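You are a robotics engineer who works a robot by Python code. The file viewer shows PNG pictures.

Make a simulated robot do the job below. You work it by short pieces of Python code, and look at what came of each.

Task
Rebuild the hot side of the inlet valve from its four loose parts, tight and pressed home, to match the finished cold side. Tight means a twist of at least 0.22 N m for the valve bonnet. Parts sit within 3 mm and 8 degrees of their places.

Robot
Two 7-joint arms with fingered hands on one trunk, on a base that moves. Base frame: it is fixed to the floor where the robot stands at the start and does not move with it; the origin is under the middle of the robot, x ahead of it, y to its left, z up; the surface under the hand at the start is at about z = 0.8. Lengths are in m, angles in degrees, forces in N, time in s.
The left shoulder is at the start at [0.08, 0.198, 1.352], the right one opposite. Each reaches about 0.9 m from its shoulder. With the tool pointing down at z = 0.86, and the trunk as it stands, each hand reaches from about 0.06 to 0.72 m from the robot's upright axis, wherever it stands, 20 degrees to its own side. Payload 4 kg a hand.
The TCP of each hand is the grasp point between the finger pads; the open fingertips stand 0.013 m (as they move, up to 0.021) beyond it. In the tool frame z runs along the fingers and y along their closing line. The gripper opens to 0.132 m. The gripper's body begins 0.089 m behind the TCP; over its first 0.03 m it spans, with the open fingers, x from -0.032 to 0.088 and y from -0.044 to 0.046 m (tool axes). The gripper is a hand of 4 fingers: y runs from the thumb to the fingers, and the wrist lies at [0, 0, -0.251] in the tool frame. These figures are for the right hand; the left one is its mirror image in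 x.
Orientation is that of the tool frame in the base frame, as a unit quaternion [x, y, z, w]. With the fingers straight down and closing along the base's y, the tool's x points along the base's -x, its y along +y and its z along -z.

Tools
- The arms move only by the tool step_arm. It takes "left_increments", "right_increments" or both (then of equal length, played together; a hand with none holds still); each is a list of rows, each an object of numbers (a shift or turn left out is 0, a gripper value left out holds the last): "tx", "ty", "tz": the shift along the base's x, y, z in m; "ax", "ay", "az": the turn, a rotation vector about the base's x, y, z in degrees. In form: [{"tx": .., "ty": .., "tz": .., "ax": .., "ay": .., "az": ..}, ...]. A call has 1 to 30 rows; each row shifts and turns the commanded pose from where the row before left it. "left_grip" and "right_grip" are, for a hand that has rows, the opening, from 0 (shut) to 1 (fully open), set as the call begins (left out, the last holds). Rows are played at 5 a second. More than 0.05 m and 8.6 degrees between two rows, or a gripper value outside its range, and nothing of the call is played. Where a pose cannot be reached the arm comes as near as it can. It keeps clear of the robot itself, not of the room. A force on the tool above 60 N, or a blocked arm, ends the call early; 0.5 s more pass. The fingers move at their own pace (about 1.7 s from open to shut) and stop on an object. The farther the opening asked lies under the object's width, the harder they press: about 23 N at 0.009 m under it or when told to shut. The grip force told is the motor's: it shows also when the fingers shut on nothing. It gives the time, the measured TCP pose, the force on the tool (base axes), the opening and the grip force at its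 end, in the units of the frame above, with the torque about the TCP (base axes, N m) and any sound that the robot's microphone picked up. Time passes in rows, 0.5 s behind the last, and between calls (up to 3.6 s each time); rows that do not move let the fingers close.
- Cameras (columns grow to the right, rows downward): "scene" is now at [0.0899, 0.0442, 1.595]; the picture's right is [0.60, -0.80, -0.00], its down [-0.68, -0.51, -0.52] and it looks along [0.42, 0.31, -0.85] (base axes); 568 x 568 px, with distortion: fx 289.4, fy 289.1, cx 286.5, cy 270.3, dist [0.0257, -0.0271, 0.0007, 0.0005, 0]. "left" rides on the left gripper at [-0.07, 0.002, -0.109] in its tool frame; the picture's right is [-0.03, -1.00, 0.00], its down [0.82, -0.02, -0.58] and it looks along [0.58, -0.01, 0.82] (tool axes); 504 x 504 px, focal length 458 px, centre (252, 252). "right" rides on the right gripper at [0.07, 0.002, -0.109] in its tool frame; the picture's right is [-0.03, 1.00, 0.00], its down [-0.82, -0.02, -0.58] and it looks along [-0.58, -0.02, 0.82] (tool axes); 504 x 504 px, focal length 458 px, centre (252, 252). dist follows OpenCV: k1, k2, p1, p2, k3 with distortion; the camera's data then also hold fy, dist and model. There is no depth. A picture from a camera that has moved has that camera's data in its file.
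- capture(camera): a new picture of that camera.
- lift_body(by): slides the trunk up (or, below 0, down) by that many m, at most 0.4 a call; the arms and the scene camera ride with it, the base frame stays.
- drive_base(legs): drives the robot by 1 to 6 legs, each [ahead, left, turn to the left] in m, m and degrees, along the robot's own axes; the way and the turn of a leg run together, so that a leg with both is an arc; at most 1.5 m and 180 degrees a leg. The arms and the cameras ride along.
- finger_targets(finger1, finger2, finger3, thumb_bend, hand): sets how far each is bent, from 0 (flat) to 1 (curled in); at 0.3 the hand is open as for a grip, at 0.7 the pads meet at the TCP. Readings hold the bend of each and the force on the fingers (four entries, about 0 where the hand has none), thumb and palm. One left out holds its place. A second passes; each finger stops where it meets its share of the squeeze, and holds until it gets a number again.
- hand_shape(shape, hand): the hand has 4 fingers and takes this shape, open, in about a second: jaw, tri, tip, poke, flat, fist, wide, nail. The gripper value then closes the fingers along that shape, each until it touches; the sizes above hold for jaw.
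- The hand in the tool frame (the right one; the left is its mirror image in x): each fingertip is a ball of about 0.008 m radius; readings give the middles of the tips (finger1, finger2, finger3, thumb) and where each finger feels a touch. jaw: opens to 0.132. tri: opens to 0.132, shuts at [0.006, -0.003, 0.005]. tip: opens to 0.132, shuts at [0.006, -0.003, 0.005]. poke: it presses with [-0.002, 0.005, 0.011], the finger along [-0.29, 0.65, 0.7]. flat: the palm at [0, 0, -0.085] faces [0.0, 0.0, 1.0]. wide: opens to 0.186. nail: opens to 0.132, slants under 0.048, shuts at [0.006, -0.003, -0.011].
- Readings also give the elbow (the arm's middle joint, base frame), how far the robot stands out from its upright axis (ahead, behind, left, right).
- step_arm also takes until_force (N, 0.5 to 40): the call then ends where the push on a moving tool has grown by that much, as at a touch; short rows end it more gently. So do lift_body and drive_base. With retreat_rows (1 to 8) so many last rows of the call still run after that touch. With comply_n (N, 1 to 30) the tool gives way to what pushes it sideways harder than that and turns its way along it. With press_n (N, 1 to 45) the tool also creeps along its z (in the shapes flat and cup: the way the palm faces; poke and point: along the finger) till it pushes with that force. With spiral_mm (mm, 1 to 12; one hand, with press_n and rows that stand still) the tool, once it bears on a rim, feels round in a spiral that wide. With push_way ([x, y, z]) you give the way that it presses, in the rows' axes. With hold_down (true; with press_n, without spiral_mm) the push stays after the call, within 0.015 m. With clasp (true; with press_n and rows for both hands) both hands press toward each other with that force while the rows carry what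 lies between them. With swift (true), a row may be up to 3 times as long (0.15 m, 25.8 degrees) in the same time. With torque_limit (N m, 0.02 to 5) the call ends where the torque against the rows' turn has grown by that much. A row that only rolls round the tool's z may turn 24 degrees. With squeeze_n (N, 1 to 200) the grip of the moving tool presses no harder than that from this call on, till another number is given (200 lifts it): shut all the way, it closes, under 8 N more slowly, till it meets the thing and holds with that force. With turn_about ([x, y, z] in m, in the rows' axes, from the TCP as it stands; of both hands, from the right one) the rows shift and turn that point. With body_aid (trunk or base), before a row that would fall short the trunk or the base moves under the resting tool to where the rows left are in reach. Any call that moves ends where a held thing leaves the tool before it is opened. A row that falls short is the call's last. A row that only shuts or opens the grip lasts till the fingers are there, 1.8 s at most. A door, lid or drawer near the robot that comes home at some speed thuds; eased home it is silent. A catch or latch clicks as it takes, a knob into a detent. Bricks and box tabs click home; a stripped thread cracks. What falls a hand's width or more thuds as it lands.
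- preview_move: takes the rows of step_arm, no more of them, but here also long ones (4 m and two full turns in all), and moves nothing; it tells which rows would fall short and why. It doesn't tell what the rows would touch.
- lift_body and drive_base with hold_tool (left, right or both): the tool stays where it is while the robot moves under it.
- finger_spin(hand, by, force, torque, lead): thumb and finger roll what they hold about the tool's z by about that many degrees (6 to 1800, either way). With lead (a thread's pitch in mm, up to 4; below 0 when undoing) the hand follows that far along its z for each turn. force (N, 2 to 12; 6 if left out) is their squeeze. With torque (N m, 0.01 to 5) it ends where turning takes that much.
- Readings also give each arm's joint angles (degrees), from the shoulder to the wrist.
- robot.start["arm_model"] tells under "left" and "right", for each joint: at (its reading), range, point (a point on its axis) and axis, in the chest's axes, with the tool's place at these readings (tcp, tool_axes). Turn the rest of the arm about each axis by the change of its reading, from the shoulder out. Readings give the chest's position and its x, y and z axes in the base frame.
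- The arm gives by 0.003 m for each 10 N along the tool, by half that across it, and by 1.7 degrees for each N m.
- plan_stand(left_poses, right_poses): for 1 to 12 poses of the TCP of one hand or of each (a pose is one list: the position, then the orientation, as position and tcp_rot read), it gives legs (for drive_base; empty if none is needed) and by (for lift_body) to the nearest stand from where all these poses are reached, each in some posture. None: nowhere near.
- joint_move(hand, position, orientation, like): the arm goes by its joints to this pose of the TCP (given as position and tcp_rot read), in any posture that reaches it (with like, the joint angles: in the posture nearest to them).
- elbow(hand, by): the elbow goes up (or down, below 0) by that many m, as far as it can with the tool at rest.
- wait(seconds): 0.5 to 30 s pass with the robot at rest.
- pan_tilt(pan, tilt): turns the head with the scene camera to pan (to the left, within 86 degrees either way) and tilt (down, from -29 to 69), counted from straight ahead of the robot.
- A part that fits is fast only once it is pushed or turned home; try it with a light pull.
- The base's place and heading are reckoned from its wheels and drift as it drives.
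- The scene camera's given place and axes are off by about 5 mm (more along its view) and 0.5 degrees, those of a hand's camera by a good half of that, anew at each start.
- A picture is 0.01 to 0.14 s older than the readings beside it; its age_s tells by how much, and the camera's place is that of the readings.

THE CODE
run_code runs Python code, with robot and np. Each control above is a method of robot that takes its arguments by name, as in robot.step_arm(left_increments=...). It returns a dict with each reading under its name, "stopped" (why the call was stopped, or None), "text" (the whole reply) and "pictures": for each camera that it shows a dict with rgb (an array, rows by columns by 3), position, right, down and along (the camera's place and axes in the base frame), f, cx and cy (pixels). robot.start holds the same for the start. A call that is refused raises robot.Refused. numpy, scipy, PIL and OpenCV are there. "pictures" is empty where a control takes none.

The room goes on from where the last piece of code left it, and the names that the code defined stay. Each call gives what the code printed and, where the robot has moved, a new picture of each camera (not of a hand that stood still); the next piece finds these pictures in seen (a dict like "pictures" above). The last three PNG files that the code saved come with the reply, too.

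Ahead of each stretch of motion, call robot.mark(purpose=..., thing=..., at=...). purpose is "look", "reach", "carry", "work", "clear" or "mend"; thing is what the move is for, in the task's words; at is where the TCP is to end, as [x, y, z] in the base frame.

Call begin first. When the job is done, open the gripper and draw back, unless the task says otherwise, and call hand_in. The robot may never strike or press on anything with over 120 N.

Request:
begin()

```text
The code runs in /workdir/runs/start0.
t: 0.0
left_position: [0.3742, 0.4606, 1.0415]
left_tcp_rot: [0.0, 1.0, 0.0, 0.0]
left_ft_force: [1.1, 0.0, -0.2]
left_ft_torque: [0.01, -0.02, 0.01]
left_gripper_width: 0.132
left_finger_force: 0.1
left_shape: jaw
left_bend: [0.3, 0.3, 0.3, 0.3]
left_finger forces: [0.1, 0.0, 0.1, 0.0, 0.0, 0.1]
left_fingertips: [[-0.0182, 0.0748, 0.0039], [0.0186, 0.074, 0.0053], [0.0177, -0.0735, 0.0044], [-0.0177, -0.0741, 0.005]]
left_joint angles: [41.9, -22.6, 95.4, 45.4, 105.8, 163.9, 153.9]
left_elbow: [0.1605, 0.2674, 1.1835]
right_position: [0.5769, 0.0098, 1.0427]
right_tcp_rot: [0.0, 1.0, 0.0, 0.0]
right_ft_force: [0.4, 0.1, -0.5]
right_ft_torque: [0.0, 0.01, -0.01]
right_gripper_width: 0.1321
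right_finger_force: 0.1
right_shape: jaw
right_bend: [0.3, 0.3, 0.3, 0.3]
right_finger forces: [0.0, 0.1, 0.0, 0.0, 0.0, 0.0]
right_fingertips: [[0.0177, 0.0747, 0.0045], [-0.018, 0.0742, 0.0052], [-0.0179, -0.0744, 0.0049], [0.0181, -0.0743, 0.0057]]
right_joint angles: [-22.6, 28.1, 42.6, 47.5, 105.6, 164.1, 38.2]
right_elbow: [0.3077, -0.1038, 1.1824]
trunk travel left (down, up): [-0.761, 0.079]
robot x, y, heading: [0.0007, 0.0003, -0.4]
stands out: [0.638, 0.275, 0.545, 0.285]
chest position: [0.0024, 0.0019, 1.3521]
chest axes: [[1.0, 0.0, -0.0023], [0.0, 1.0, -0.0012], [0.0023, 0.0012, 1.0]]
head pan, tilt: [36.9, 58.5]
at 0 s; pictures: scene, right, left
```

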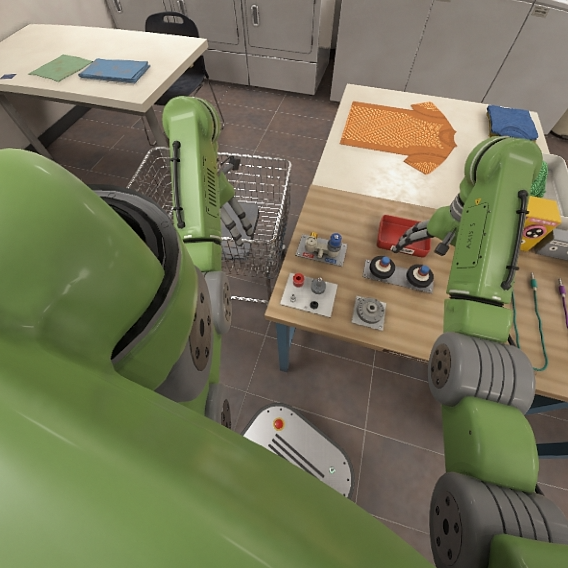

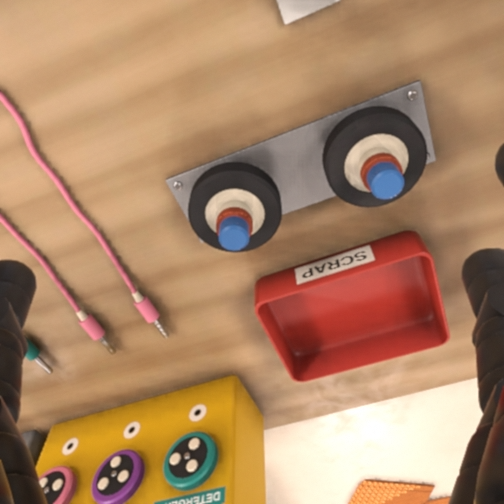

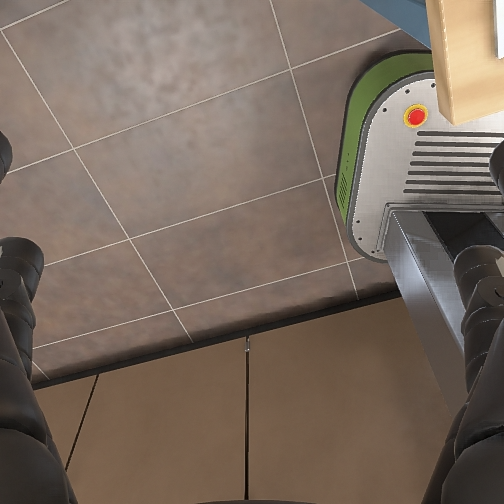

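```python
import cv2
from PIL import Image
S=robot.start
print(S.keys())
P=S['pictures']
for k,v in P.items():
    print(k,{a:(b if a!='rgb' else b.shape) for a,b in v.items()})
def crop(pic,x0,y0,x1,y1,s,name):
    im=Image.fromarray(pic['rgb'][y0:y1,x0:x1]).resize(((x1-x0)*s,(y1-y0)*s),Image.BICUBIC); im.save(name)
crop(P['scene'],270,215,400,340,8,'a.png')
print(S['arm_model'])
```

```text
dict_keys(['stopped', 'text', 't', 'left_position', 'left_tcp_rot', 'left_ft_force', 'left_ft_torque', 'left_gripper_width', 'left_finger_force', 'left_shape', 'left_bend', 'left_finger forces', 'left_fingertips', 'left_joint angles', 'left_elbow', 'right_position', 'right_tcp_rot', 'right_ft_force', 'right_ft_torque', 'right_gripper_width', 'right_finger_force', 'right_shape', 'right_bend', 'right_finger forces', 'right_fingertips', 'right_joint angles', 'right_elbow', 'trunk travel left (down, up)', 'robot x, y, heading', 'stands out', 'chest position', 'chest axes', 'head pan, tilt', 'pictures', 'arm_model'])
scene {'position': array([0.0899, 0.0442, 1.595 ]), 'right': array([ 6.010e-01, -7.993e-01, -4.000e-04]), 'down': array([-0.6823, -0.5128, -0.521 ]), 'along': array([ 0.4162,  0.3134, -0.8535]), 'f': 289.4, 'cx': 286.5, 'cy': 270.3, 'fy': 289.1, 'dist': array([ 0.0257, -0.0271,  0.0007,  0.0005,  0.    ]), 'model': 'radial', 'age_s': 0.053, 'rgb': (568, 568, 3)}
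right {'position': array([0.5073, 0.0112, 1.152 ]), 'right': array([ 2.480e-02,  9.997e-01, -6.000e-04]), 'down': array([ 0.8159, -0.0199,  0.5779]), 'along': array([ 0.5777, -0.0149, -0.8162]), 'f': 458.1, 'cx': 252.0, 'cy': 252.0, 'age_s': 0.028, 'rgb': (504, 504, 3)}
left {'position': array([0.4451, 0.4638, 1.1504]), 'right': array([ 2.630e-02, -9.997e-01, -1.000e-04]), 'down': array([-0.8163, -0.0215,  0.5773]), 'along': array([-0.5771, -0.0151, -0.8166]), 'f': 458.1, 'cx': 252.0, 'cy': 252.0, 'age_s': 0.027, 'rgb': (504, 504, 3)}
{'left': {'at': [41.92, -22.65, 95.45, 45.39, 105.83, 163.9, 153.89], 'range': [[-107.0, 107.0], [-66.0, 124.0], [-26.0, 95.0], [2.0, 147.0], [-164.0, 164.0], [-164.0, 164.0], [-172.0, 172.0]], 'point': [[0.0766, 0.1957, 0.1006], [0.0769, 0.1959, 0.0006], [0.0291, 0.1528, -0.1546], [0.1565, 0.2672, -0.1694], [0.2331, 0.336, -0.1548], [0.369, 0.4581, -0.0563], [0.3693, 0.4582, -0.1263]], 'axis': [[-0.0023, -0.0012, 1.0], [0.6681, -0.7441, 0.0006], [0.6681, -0.7441, 0.0006], [0.6681, -0.7441, 0.0006], [-0.6547, -0.5883, -0.4746], [-0.7798, -0.3823, 0.4957], [-0.0045, -0.0023, 1.0]], 'slides': [False, False, False, False, False, False, False], 'tcp': [0.3701, 0.4586, -0.3076], 'tool_axes': [[-1.0, -0.0001, -0.0045], [-0.0001, 1.0, 0.0023], [0.0045, 0.0023, -1.0]]}, 'right': {'at': [-22.57, 28.11, 42.58, 47.51, 105.59, 164.11, 38.17], 'range': [[-107.0, 107.0], [-66.0, 124.0], [-26.0, 95.0], [2.0, 147.0], [-164.0, 164.0], [-164.0, 164.0], [-172.0, 172.0]], 'point': [[0.0766, -0.1993, 0.1001], [0.0769, -0.1992, 0.0001], [0.1503, -0.1686, -0.1479], [0.3077, -0.1032, -0.1689], [0.4028, -0.0637, -0.1543], [0.5715, 0.0064, -0.0558], [0.5717, 0.0065, -0.1258]], 'axis': [[0.0023, 0.0012, -1.0], [0.3839, -0.9234, -0.0003], [0.3839, -0.9234, -0.0003], [0.3839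, -0.9234, -0.0003], [0.8127, 0.3377, 0.4747], [0.6827, 0.536, -0.4966], [0.0038, 0.0018, -1.0]], 'slides': [False, False, False, False, False, False, False], 'tcp': [0.5724, 0.0069, -0.3072], 'tool_axes': [[-1.0, 0.0001, -0.0038], [0.0001, 1.0, 0.0018], [0.0038, 0.0018, -1.0]]}}
at 0 s; pictures: a.png
```

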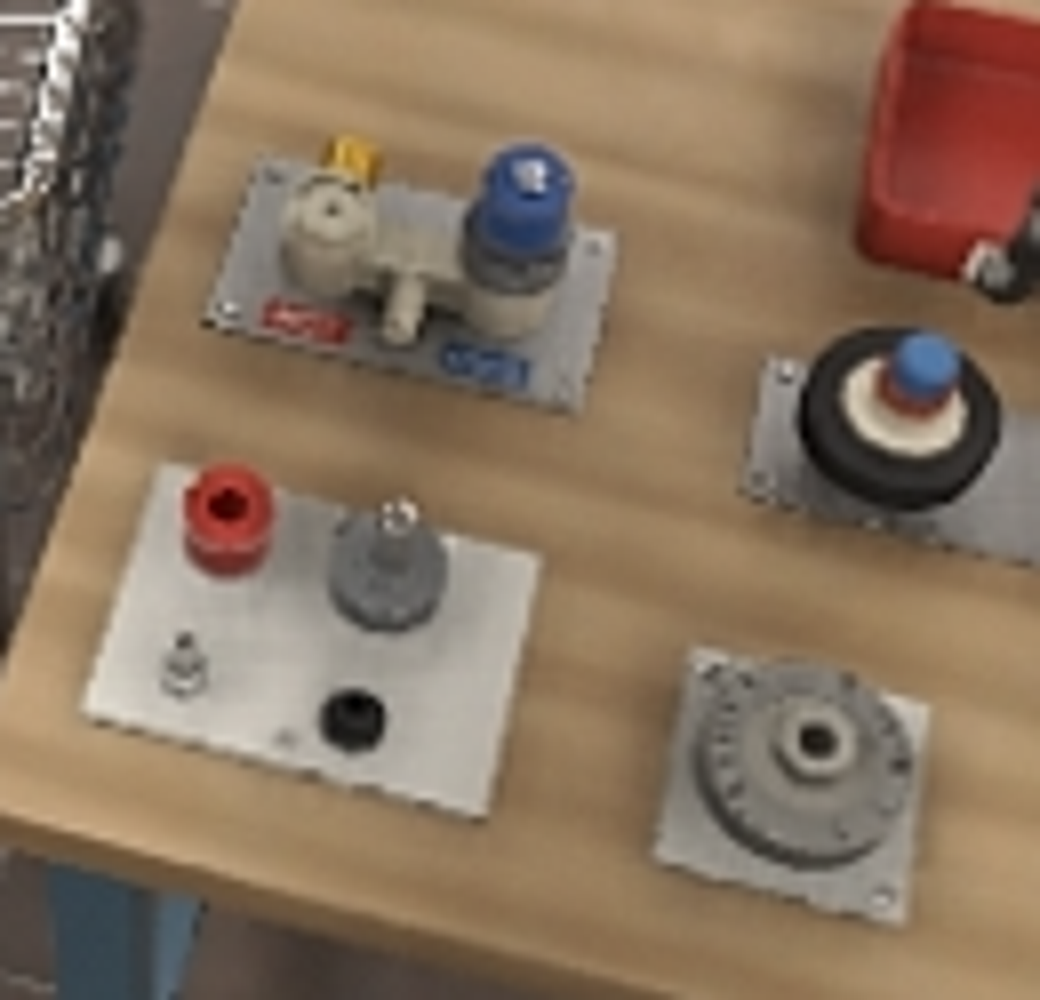

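```python
from scipy.spatial.transform import Rotation as R
def ray(p,u,v):
    if 'dist' in p:
        K=np.array([[p['f'],0,p['cx']],[0,p['fy'],p['cy']],[0,0,1]])
        x,y=cv2.undistortPoints(np.array([[[u,v]]],float),K,np.array(p['dist'])).ravel()
    else:
        x,y=(u-p['cx'])/p['f'],(v-p['cy'])/p['f']
    d=np.array(p['along'])+x*np.array(p['right'])+y*np.array(p['down'])
    return np.array(p['position']),d/np.linalg.norm(d)
def onz(p,u,v,z):
    o,d=ray(p,u,v); return o+d*(z-o[2])/d[2]
def proj(p,X):
    X=np.array(X,float)-p['position']
    c=np.array([X@p['right'],X@p['down'],X@p['along']])
    if 'dist' in p:
        K=np.array([[p['f'],0,p['cx']],[0,p['fy'],p['cy']],[0,0,1]])
        return cv2.projectPoints(c[None],np.zeros(3),np.zeros(3),K,np.array(p['dist']))[0].ravel()
    return np.array([p['cx']+p['f']*c[0]/c[2],p['cy']+p['f']*c[1]/c[2]])
def tri(obs):
    A=np.zeros((3,3));b=np.zeros(3)
    for p,u,v in obs:
        o,d=ray(p,u,v);M=np.eye(3)-np.outer(d,d);A+=M;b+=M@o
    X=np.linalg.solve(A,b)
    return X,[np.round(proj(p,X)-[u,v],1) for p,u,v in obs]
np.set_printoptions(precision=4,suppress=True)
sc=P['scene']; rc=P['right']
def c2(u,v): return 270+(u+.5)/8-.5,215+(v+.5)/8-.5
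for n,(u,v,z) in dict(hot=(331,207,.84),cold=(531,175,.88),coil=(228,502,.83),bonnet=(388,580,.815),btop=(400,515,.85),plunger=(184,680,.805),dia=(353,718,.81),t1=(161,465,.8),t2=(541,555,.8),t3=(485,818,.8),t4=(85,712,.8),p1=(252,155,.8),p2=(617,232,.8),p3=(579,410,.8),p4=(205,322,.8)).items():
    print(n,onz(sc,*c2(u,v),z))
print(tri([(sc,*c2(925,362)),(rc,386,182)]))
print(tri([(sc,*c2(786,372)),(rc,431,156)]))
print(tri([(sc,*c2(760,482)),(rc,412,95)]))
print(tri([(sc,*c2(930,706)),(rc,285,24)]))
crop(P['scene'],350,220,470,320,8,'a.png')
crop(P['right'],0,0,504,504,2,'b.png')
```

```text
hot [0.5972 0.3264 0.84  ]
cold [0.6299 0.258  0.88  ]
coil [0.4641 0.2818 0.83  ]
bonnet [0.4802 0.2177 0.815 ]
btop [0.488  0.2215 0.85  ]
plunger [0.4035 0.2576 0.805 ]
dia [0.4266 0.197  0.81  ]
t1 [0.4765 0.3226 0.8   ]
t2 [0.5328 0.1795 0.8   ]
t3 [0.4268 0.138  0.8   ]
t4 [0.3725 0.2808 0.8   ]
p1 [0.6268 0.3849 0.8   ]
p2 [0.6861 0.2365 0.8   ]
p3 [0.5993 0.2026 0.8   ]
p4 [0.5432 0.3493 0.8   ]
(array([0.6482, 0.0968, 0.8738]), [array([-0. , -0.3]), array([-0.9, -0.9])])
(array([0.6522, 0.1433, 0.8219]), [array([-0.1, -0.7]), array([-1.8, -2.1])])
(array([0.6125, 0.128 , 0.8024]), [array([-0.1, -0.3]), array([-1. , -0.7])])
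(array([0.5611, 0.0307, 0.8074]), [array([-0.4, -0.3]), array([-2.2, -0.4])])
at 0 s; pictures: a.png, b.png
```

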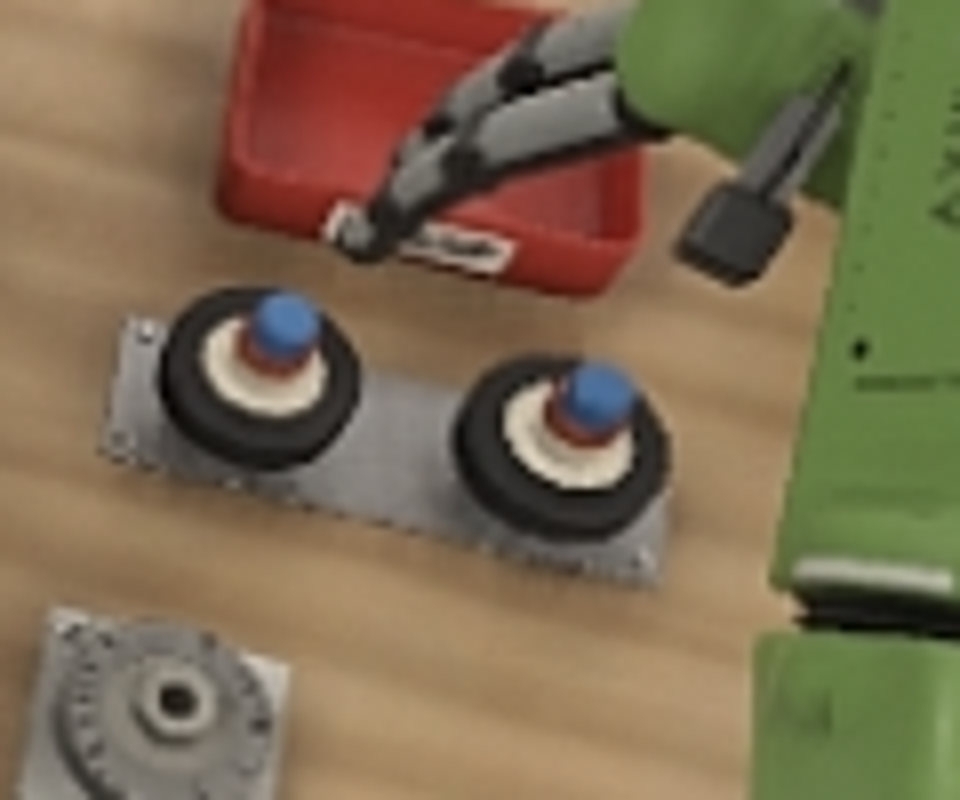

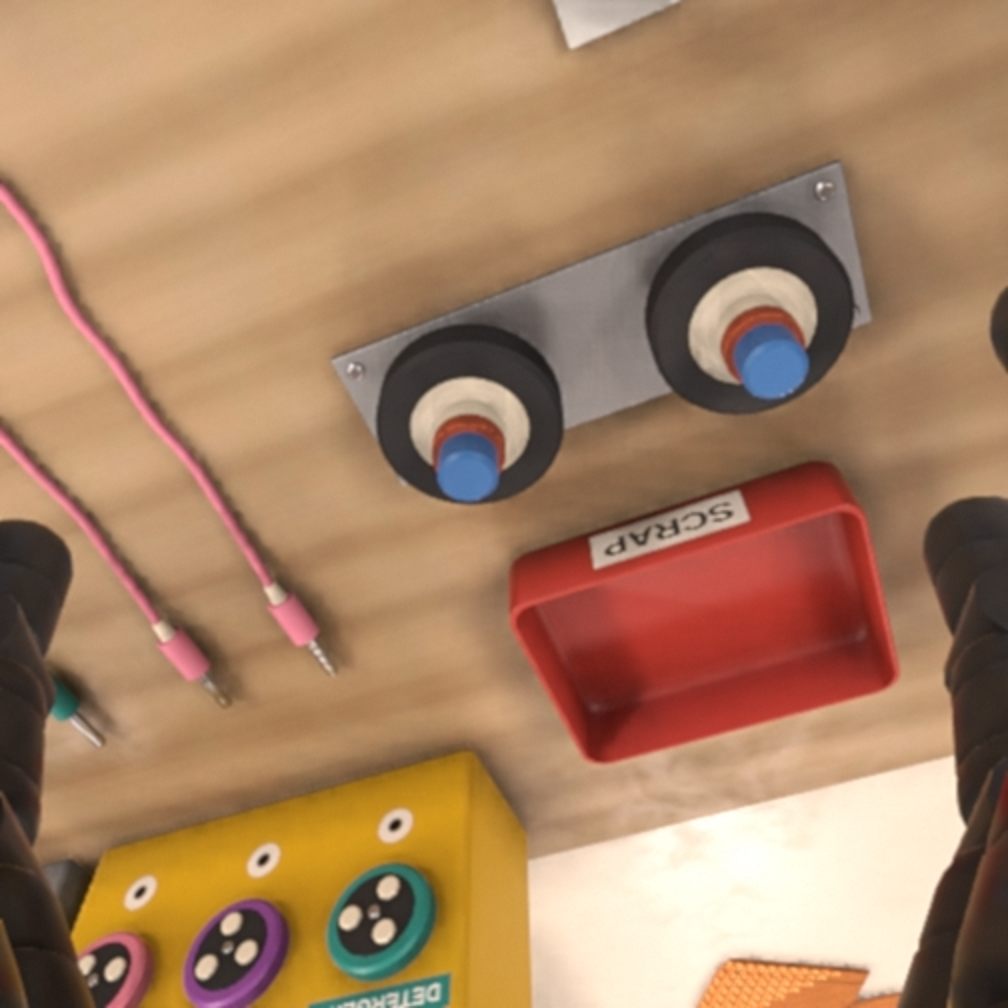

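```python
last=S
views=[]
def Rh(h):
    # fingers down, left camera looking toward heading h
    return R.from_euler('z',h-180,degrees=True)*R.from_quat([0,1,0,0])
def pose():
    return np.array(last['left_position']),R.from_quat(last['left_tcp_rot'])
def rows_to(p0,r0,p1,r1,step=0.035,ang=8.2,n=None):
    dp=np.array(p1)-p0; rv=(r1*r0.inv()).as_rotvec(degrees=True)
    if n is None: n=max(1,int(np.ceil(max(np.linalg.norm(dp)/step,np.linalg.norm(rv)/ang))))
    return [dict(tx=float(dp[0]/n),ty=float(dp[1]/n),tz=float(dp[2]/n),ax=float(rv[0]/n),ay=float(rv[1]/n),az=float(rv[2]/n)) for i in range(n)]
def show(r):
    for k in ['stopped','t','left_position','left_tcp_rot','left_ft_force','left_ft_torque','left_gripper_width','left_finger_force','left_finger forces','left_fingertips','left_joint angles']:
        print(k,r.get(k))
    extra=[l for l in r['text'].split('\n') if not l.startswith(('left_','right_','t:','trunk','robot x','stands','chest','head'))]
    print(extra)
def upd(r,v=True):
    global last
    last=r
    if v: show(r)
    return r
def snap(cam='left'):
    r=robot.capture(camera=cam)
    p=r['pictures'][cam]; p['tcp']=np.array(last['left_position']); p['q']=np.array(last['left_tcp_rot']); p['tips']=np.array(last['left_fingertips'])
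    if cam=='left': views.append(p)
    return p
p0,r0=pose()
rows=rows_to(p0,r0,[0.425,0.205,0.985],Rh(45))
print(len(rows))
print(robot.preview_move(left_increments=rows)['text'])
print(robot.plan_stand(left_poses=[[0.6,0.326,z]+list(Rh(h).as_quat()) for z in (0.84,0.95) for h in (20,45,110)])['text'])
```

```text
17
every row is in reach
left fingertips at the last pose, as now bent (base frame): [[0.464, 0.14, 0.981], [0.49, 0.166, 0.981], [0.385, 0.27, 0.981], [0.36, 0.245, 0.981]]
legs: [[0.075, 0.075, 0.0]]
by: 0.0
at 0 s; pictures: scene
```

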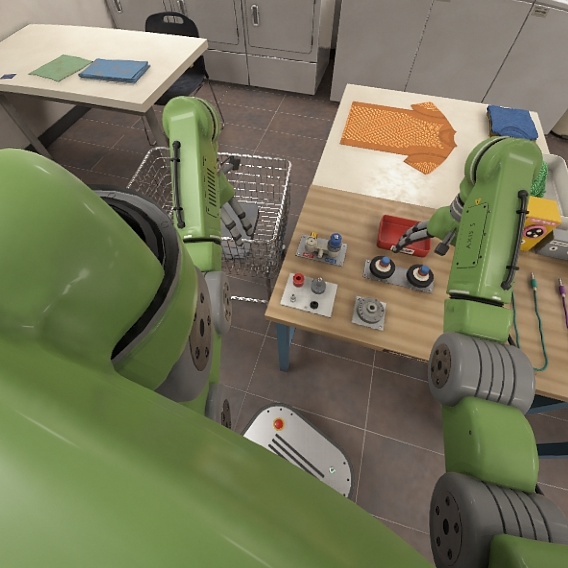

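```python
def prev(pts):
    p,r=pose(); rows=[]
    for q,h in pts:
        r1=Rh(h); rows+=rows_to(p,r,q,r1,step=0.1,ang=30); p,r=np.array(q),r1
    t=robot.preview_move(left_increments=rows)['text']; print(len(rows),t)
for h in (20,45,110):
    prev([([0.425,0.205,0.985],45),([0.427,0.197,0.805],45),([0.427,0.197,0.9],45),([0.6,0.326,0.93],h),([0.6,0.326,0.83],h)])
prev([([0.425,0.205,0.985],45),([0.62,0.34,0.96],45),([0.62,0.34,0.83],45)])
prev([([0.425,0.205,0.985],45),([0.4,0.257,0.81],45)])
for z in (0.84,0.9,0.95):
    print(z,robot.plan_stand(left_poses=[[0.6,0.326,z]+list(Rh(45).as_quat())])['text'])
```

```text
13 every row is in reach
left fingertips at the last pose, as now bent (base frame): [[0.608, 0.25, 0.826], [0.642, 0.262, 0.826], [0.591, 0.401, 0.826], [0.558, 0.389, 0.826]]
13 every row is in reach
left fingertips at the last pose, as now bent (base frame): [[0.639, 0.261, 0.826], [0.665, 0.286, 0.826], [0.56, 0.391, 0.826], [0.535, 0.365, 0.826]]
13 every row is in reach
left fingertips at the last pose, as now bent (base frame): [[0.676, 0.334, 0.826], [0.663, 0.368, 0.826], [0.524, 0.317, 0.826], [0.536, 0.283, 0.826]]
10 every row is in reach
left fingertips at the last pose, as now bent (base frame): [[0.659, 0.275, 0.826], [0.685, 0.3, 0.826], [0.58, 0.405, 0.826], [0.555, 0.379, 0.826]]
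7 every row is in reach
left fingertips at the last pose, as now bent (base frame): [[0.439, 0.192, 0.806], [0.465, 0.217, 0.806], [0.36, 0.322, 0.806], [0.335, 0.296, 0.806]]
0.84 legs: [[0.075, 0.075, 0.0]]
by: 0.0
0.9 legs: [[0.075, 0.0, 0.0]]
by: 0.0
0.95 legs: [[0.075, 0.0, 0.0]]
by: 0.0
at 0 s; pictures: scene
```

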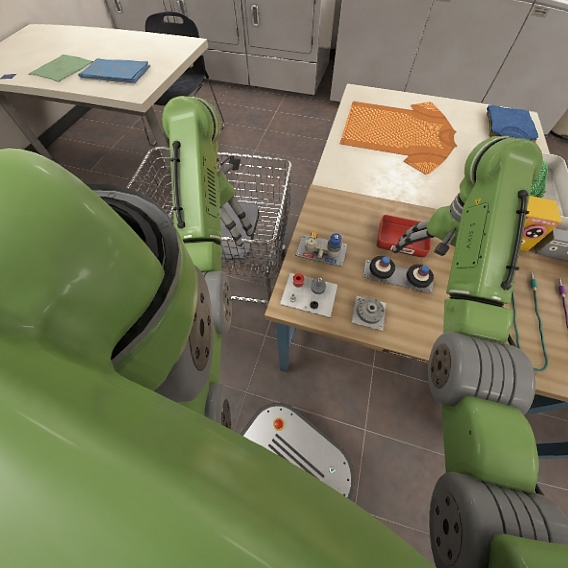

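```python
robot.mark(purpose="reach",thing="diaphragm",at=[0.425,0.205,0.985])
p0,r0=pose()
r=upd(robot.step_arm(left_increments=rows_to(p0,r0,[0.425,0.205,0.985],Rh(45))))
v1=snap()
crop(v1,0,0,504,504,2,'a.png')
```

```text
stopped None
t 4.5
left_position [0.424, 0.2036, 0.9866]
left_tcp_rot [0.924, 0.382, 0.0, 0.001]
left_ft_force [-0.5, 0.6, 0.1]
left_ft_torque [0.02, 0.03, 0.01]
left_gripper_width 0.132
left_finger_force 0.0
left_finger forces [0.0, 0.0, 0.0, 0.0, 0.0, 0.0]
left_fingertips [[-0.0182, 0.0748, 0.0039], [0.0186, 0.074, 0.0053], [0.0177, -0.0735, 0.0044], [-0.0177, -0.0741, 0.005]]
left_joint angles [1.0, -39.5, 93.0, 61.7, 115.0, 153.8, 68.9]
["left joints allow a turn about the tool's z of: [240.0, -110.0]"]
at 5 s; pictures: scene, left, a.png
```

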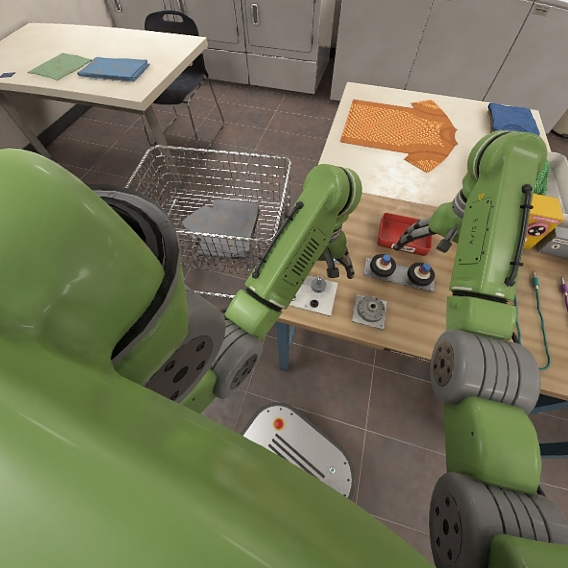

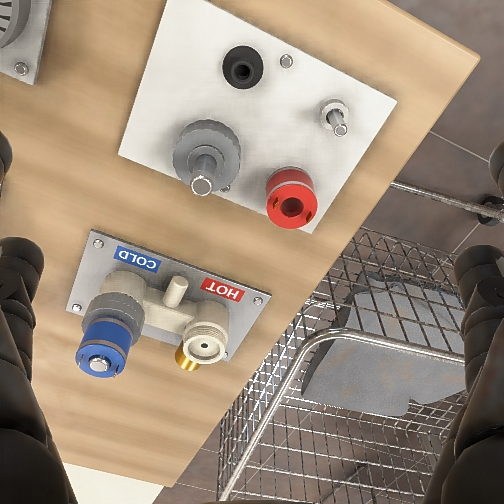

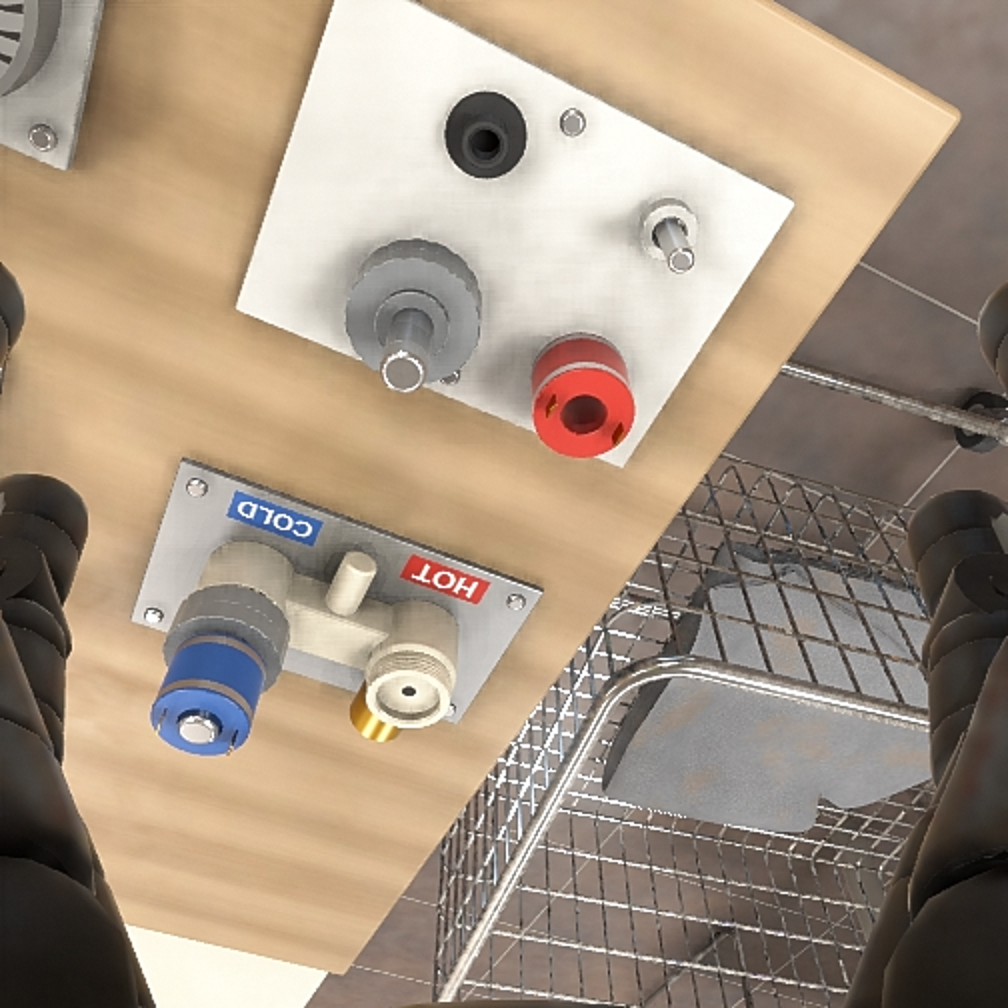

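```python
def snapavg(n=6):
    ps=[robot.capture(camera='left')['pictures']['left'] for i in range(n)]
    p=dict(ps[-1]); p['rgb']=np.mean([q['rgb'].astype(float) for q in ps],0).round().astype(np.uint8)
    p['tcp']=np.array(last['left_position']); p['q']=np.array(last['left_tcp_rot']); p['tips']=np.array(last['left_fingertips'])
    views.append(p)
    return p
def cropg(pic,x0,y0,x1,y1,s,name,g=1.0):
    a=(255*(pic['rgb'][y0:y1,x0:x1]/255.)**g).astype(np.uint8)
    Image.fromarray(a).resize(((x1-x0)*s,(y1-y0)*s),Image.BICUBIC).save(name)
v1=snapavg()
cropg(v1,60,225,280,385,5,'a.png')
cropg(v1,160,30,370,240,5,'b.png')
cropg(v1,210,35,280,100,12,'c.png',0.5)
```

```text
at 5 s; pictures: a.png, b.png, c.png
```

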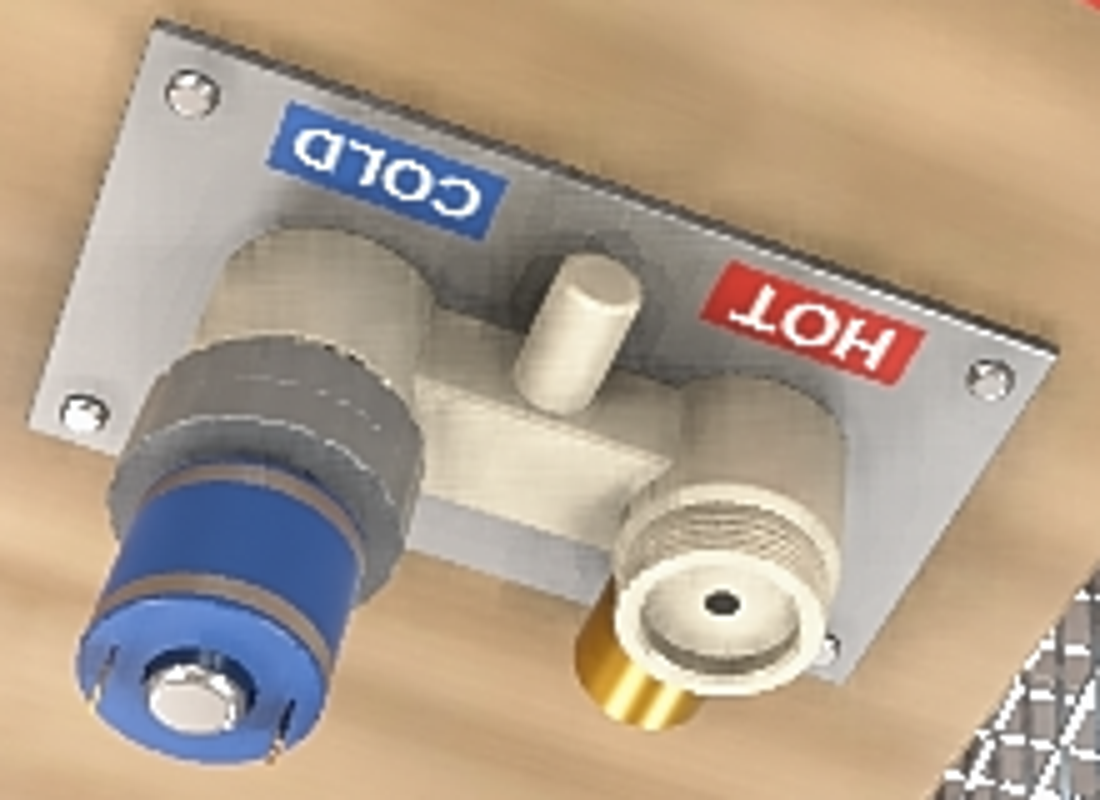

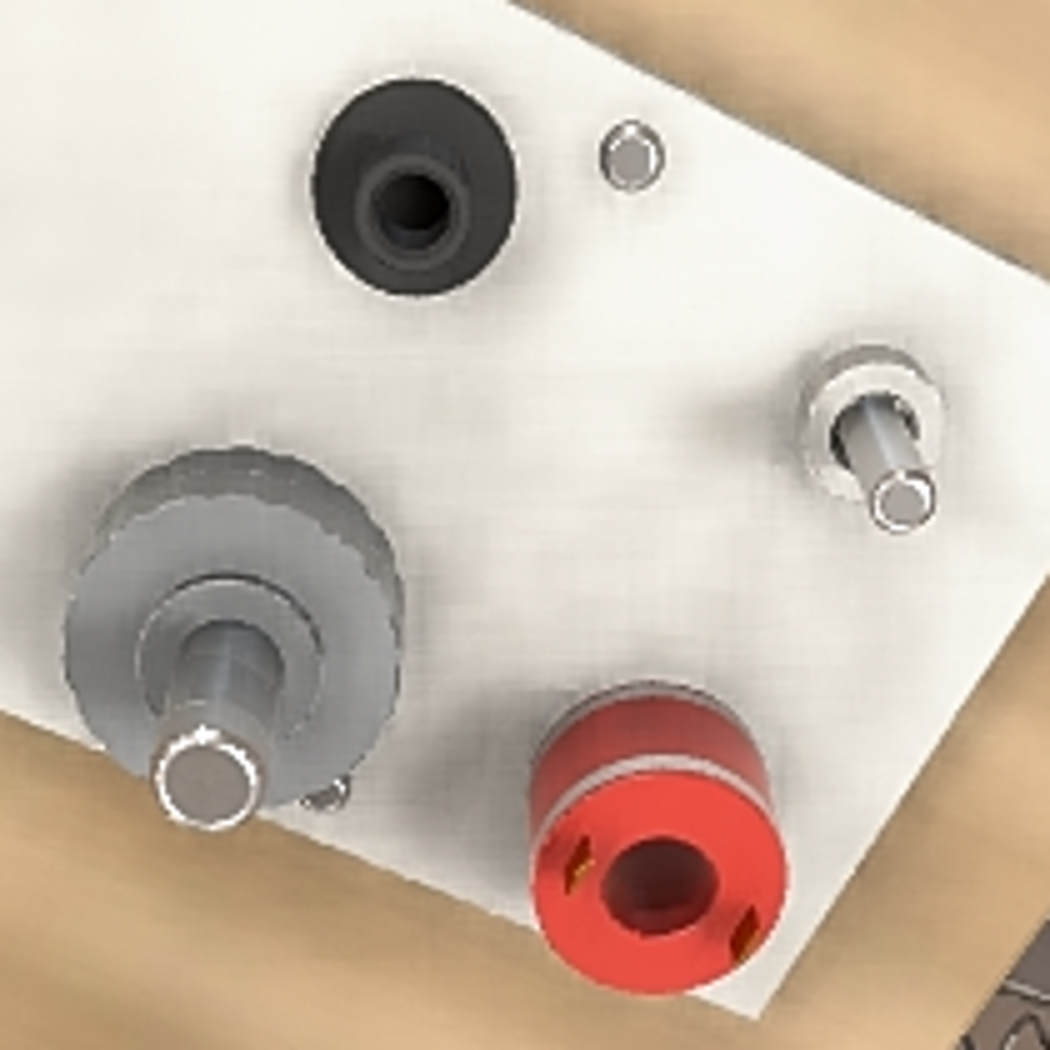

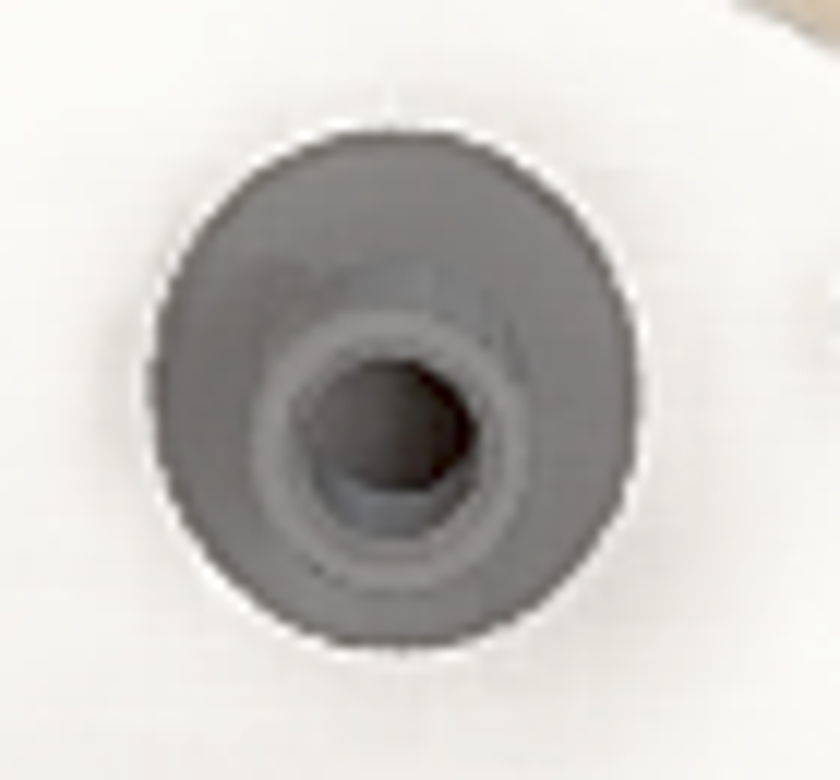

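```python
def cc(x0,y0,s): return lambda u,v:(x0+(u+.5)/s-.5,y0+(v+.5)/s-.5)
A1=cc(60,225,5);B1=cc(160,30,5);C1=cc(210,35,12)
for n,a,b in [('hothole',c2(331,207),A1(722,603)),('coldtop',c2(531,175),A1(195,698)),('coil',c2(228,502),B1(660,885)),('btop',c2(400,515),B1(207,781)),('dia',c2(353,718),C1(396,388)),('pl',c2(186,643),B1(903,500)),('t1',c2(161,465),B1(760,1018)),('t2',c2(541,555),(118.2,153.5)),('t4',c2(85,712),(396.5,101.5)),('scr',c2(287,738),B1(631,158)),('s1',c2(228,310),A1(990,380)),('s2',c2(595,245),A1(83,414))]:
    print(n,*tri([(sc,*a),(v1,*b)]))
for z in (0.803,0.806): print(onz(v1,*C1(396,388),z), np.linalg.norm(onz(v1,*C1(152,388),z)-onz(v1,*C1(640,388),z)))
for z in (0.815,0.82): print(onz(v1,*C1(390,450),z), np.linalg.norm(onz(v1,*C1(253,450),z)-onz(v1,*C1(527,450),z)))
```

```text
hothole [0.6016 0.3301 0.8313] [array([-0.4,  0.2]), array([-1.6,  0.7])]
coldtop [0.6323 0.2608 0.8757] [array([-0.5, -0.1]), array([-2.4, -0.5])]
coil [0.4612 0.2798 0.8345] [array([0. , 0.3]), array([-0.1,  1.2])]
btop [0.4714 0.2143 0.8816] [array([-0.1, -0.1]), array([-0.2, -0.7])]
dia [0.4282 0.1984 0.8063] [array([-0.2, -0.1]), array([-0.9, -0.7])]
pl [0.4059 0.2596 0.8318] [array([-0.2, -0.3]), array([-0.5, -1.6])]
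t1 [0.4738 0.3206 0.8059] [array([-0., -0.]), array([ 0. , -0.2])]
t2 [0.5418 0.183  0.7816] [array([-0.3,  0.2]), array([-1.6,  0.7])]
t4 [0.372  0.2811 0.8028] [array([-0.2, -0.3]), array([-0.5, -1.7])]
scr [0.4071 0.2138 0.8058] [array([-0.2, -0.2]), array([-1. , -1.2])]
s1 [0.5524 0.3445 0.8018] [array([-0.1,  0.1]), array([-0.3,  0.3])]
s2 [0.6792 0.2434 0.7935] [array([-0.4, -0.2]), array([-1.5, -0.8])]
[0.4287 0.1995 0.803 ] 0.024813275342770447
[0.4281 0.1991 0.806 ] 0.02455956087096299
[0.4288 0.1995 0.815 ] 0.013445730409119703
[0.4278 0.1987 0.82  ] 0.013206822619334391
at 5 s; pictures: none, as the robot has not moved
```

```python
robot.mark(purpose="reach",thing="diaphragm",at=[0.4255,0.197,0.87])
r=upd(robot.hand_shape(shape='tip',hand='left'))
p0,r0=pose()
r=upd(robot.step_arm(left_increments=rows_to(p0,r0,[0.4255,0.197,0.87],Rh(45),step=0.02),left_grip=0.25))
v2=snapavg()
crop(v2,0,0,504,504,2,'a.png')
```

```text
stopped None
t 5.5
left_position [0.4239, 0.2037, 0.9864]
left_tcp_rot [0.924, 0.382, 0.0, 0.001]
left_ft_force [0.8, 0.0, 0.2]
left_ft_torque [0.0, 0.01, -0.02]
left_gripper_width 0.132
left_finger_force 0.1
left_finger forces [0.1, 0.0, 0.1, 0.1, 0.0, 0.1]
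left_fingertips [[-0.0182, 0.0748, 0.0039], [0.0186, 0.074, 0.0053], [0.0177, -0.0735, 0.0044], [-0.0177, -0.0741, 0.005]]
left_joint angles [1.0, -39.5, 93.0, 61.7, 115.0, 153.8, 68.9]
[]
stopped None
t 7.1
left_position [0.4255, 0.1981, 0.8702]
left_tcp_rot [0.924, 0.382, -0.001, 0.001]
left_ft_force [0.4, 0.1, 0.3]
left_ft_torque [0.0, 0.0, 0.05]
left_gripper_width 0.0493
left_finger_force 0.1
left_finger forces [0.0, 0.0, 0.0, 0.0, 0.0, 0.1]
left_fingertips [[-0.0172, 0.0278, 0.0058], [0.0183, 0.0283, 0.0066], [0.0179, -0.0278, 0.006], [-0.0183, -0.0386, 0.007]]
left_joint angles [0.0, -31.2, 65.7, 70.0, 131.9, 131.7, 86.9]
["left joints allow a turn about the tool's z of: [270.0, -90.0]"]
at 7 s; pictures: scene, left, a.png
```

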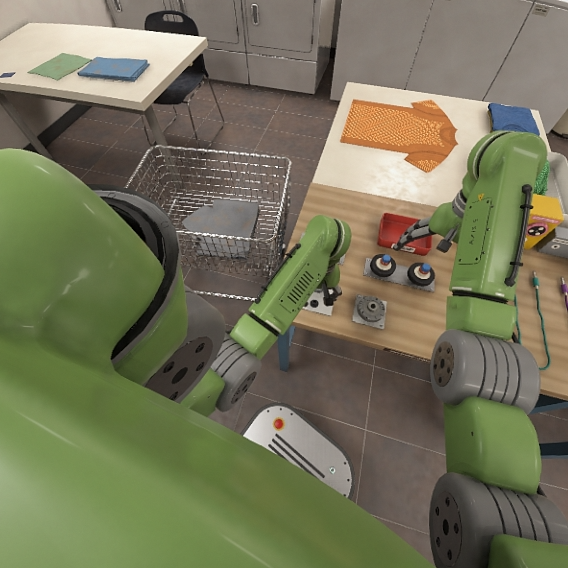

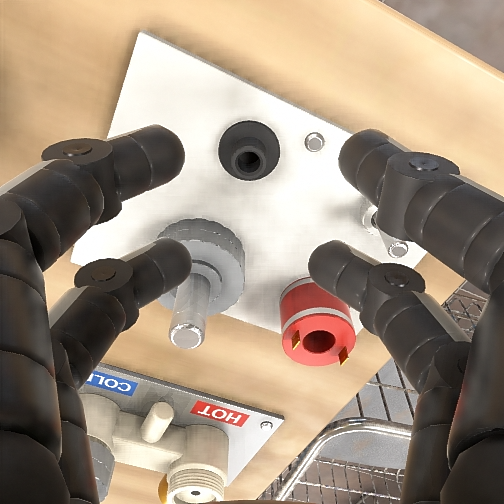

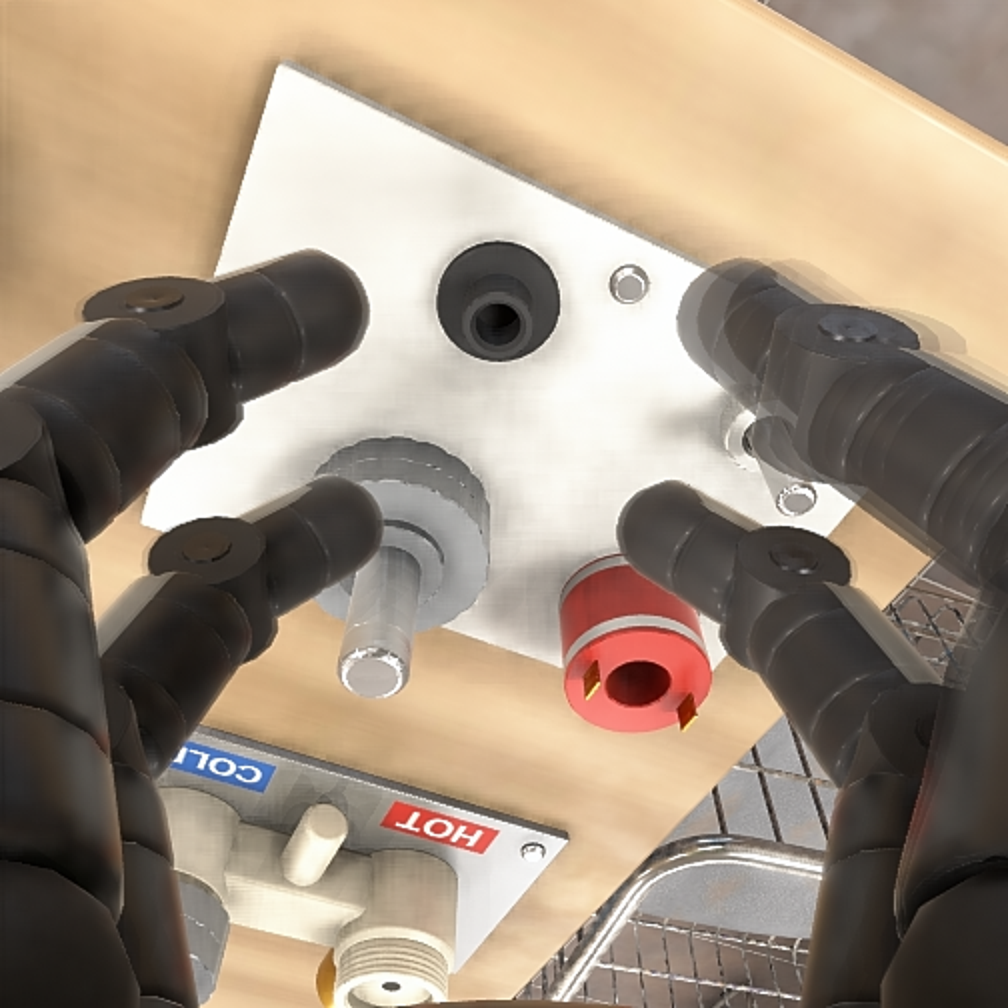

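```python
r=robot.capture(camera='left'); print(r['text'])
def snapavg(n=6):
    global last
    rs=[robot.capture(camera='left') for i in range(n)]
    ps=[r['pictures']['left'] for r in rs]
    p=dict(ps[-1]); p['rgb']=np.mean([q['rgb'].astype(float) for q in ps],0).round().astype(np.uint8)
    if 'left_position' in rs[-1]: last=rs[-1]
    p['tcp']=np.array(last['left_position']); p['q']=np.array(last['left_tcp_rot']); p['tips']=np.array(last['left_fingertips'])
    views.append(p)
    return p
v2=snapavg()
print(v2['tips'],v2['position'],v2['tcp'],v2['right'],v2['along'])
crop(v2,0,0,504,504,2,'a.png')
cropg(v2,210,110,290,190,12,'b.png',0.55)
cropg(v2,60,360,300,504,5,'c.png')
```

```text
taken
[[-0.0172  0.0278  0.0058]
 [ 0.0183  0.0283  0.0066]
 [ 0.0179 -0.0278  0.006 ]
 [-0.0183 -0.0386  0.007 ]] [0.3769 0.1481 0.979 ] [0.4255 0.1981 0.8702] [-0.7246  0.6892 -0.0023] [ 0.3985  0.4162 -0.8173]
at 7 s; pictures: a.png, b.png, c.png
```

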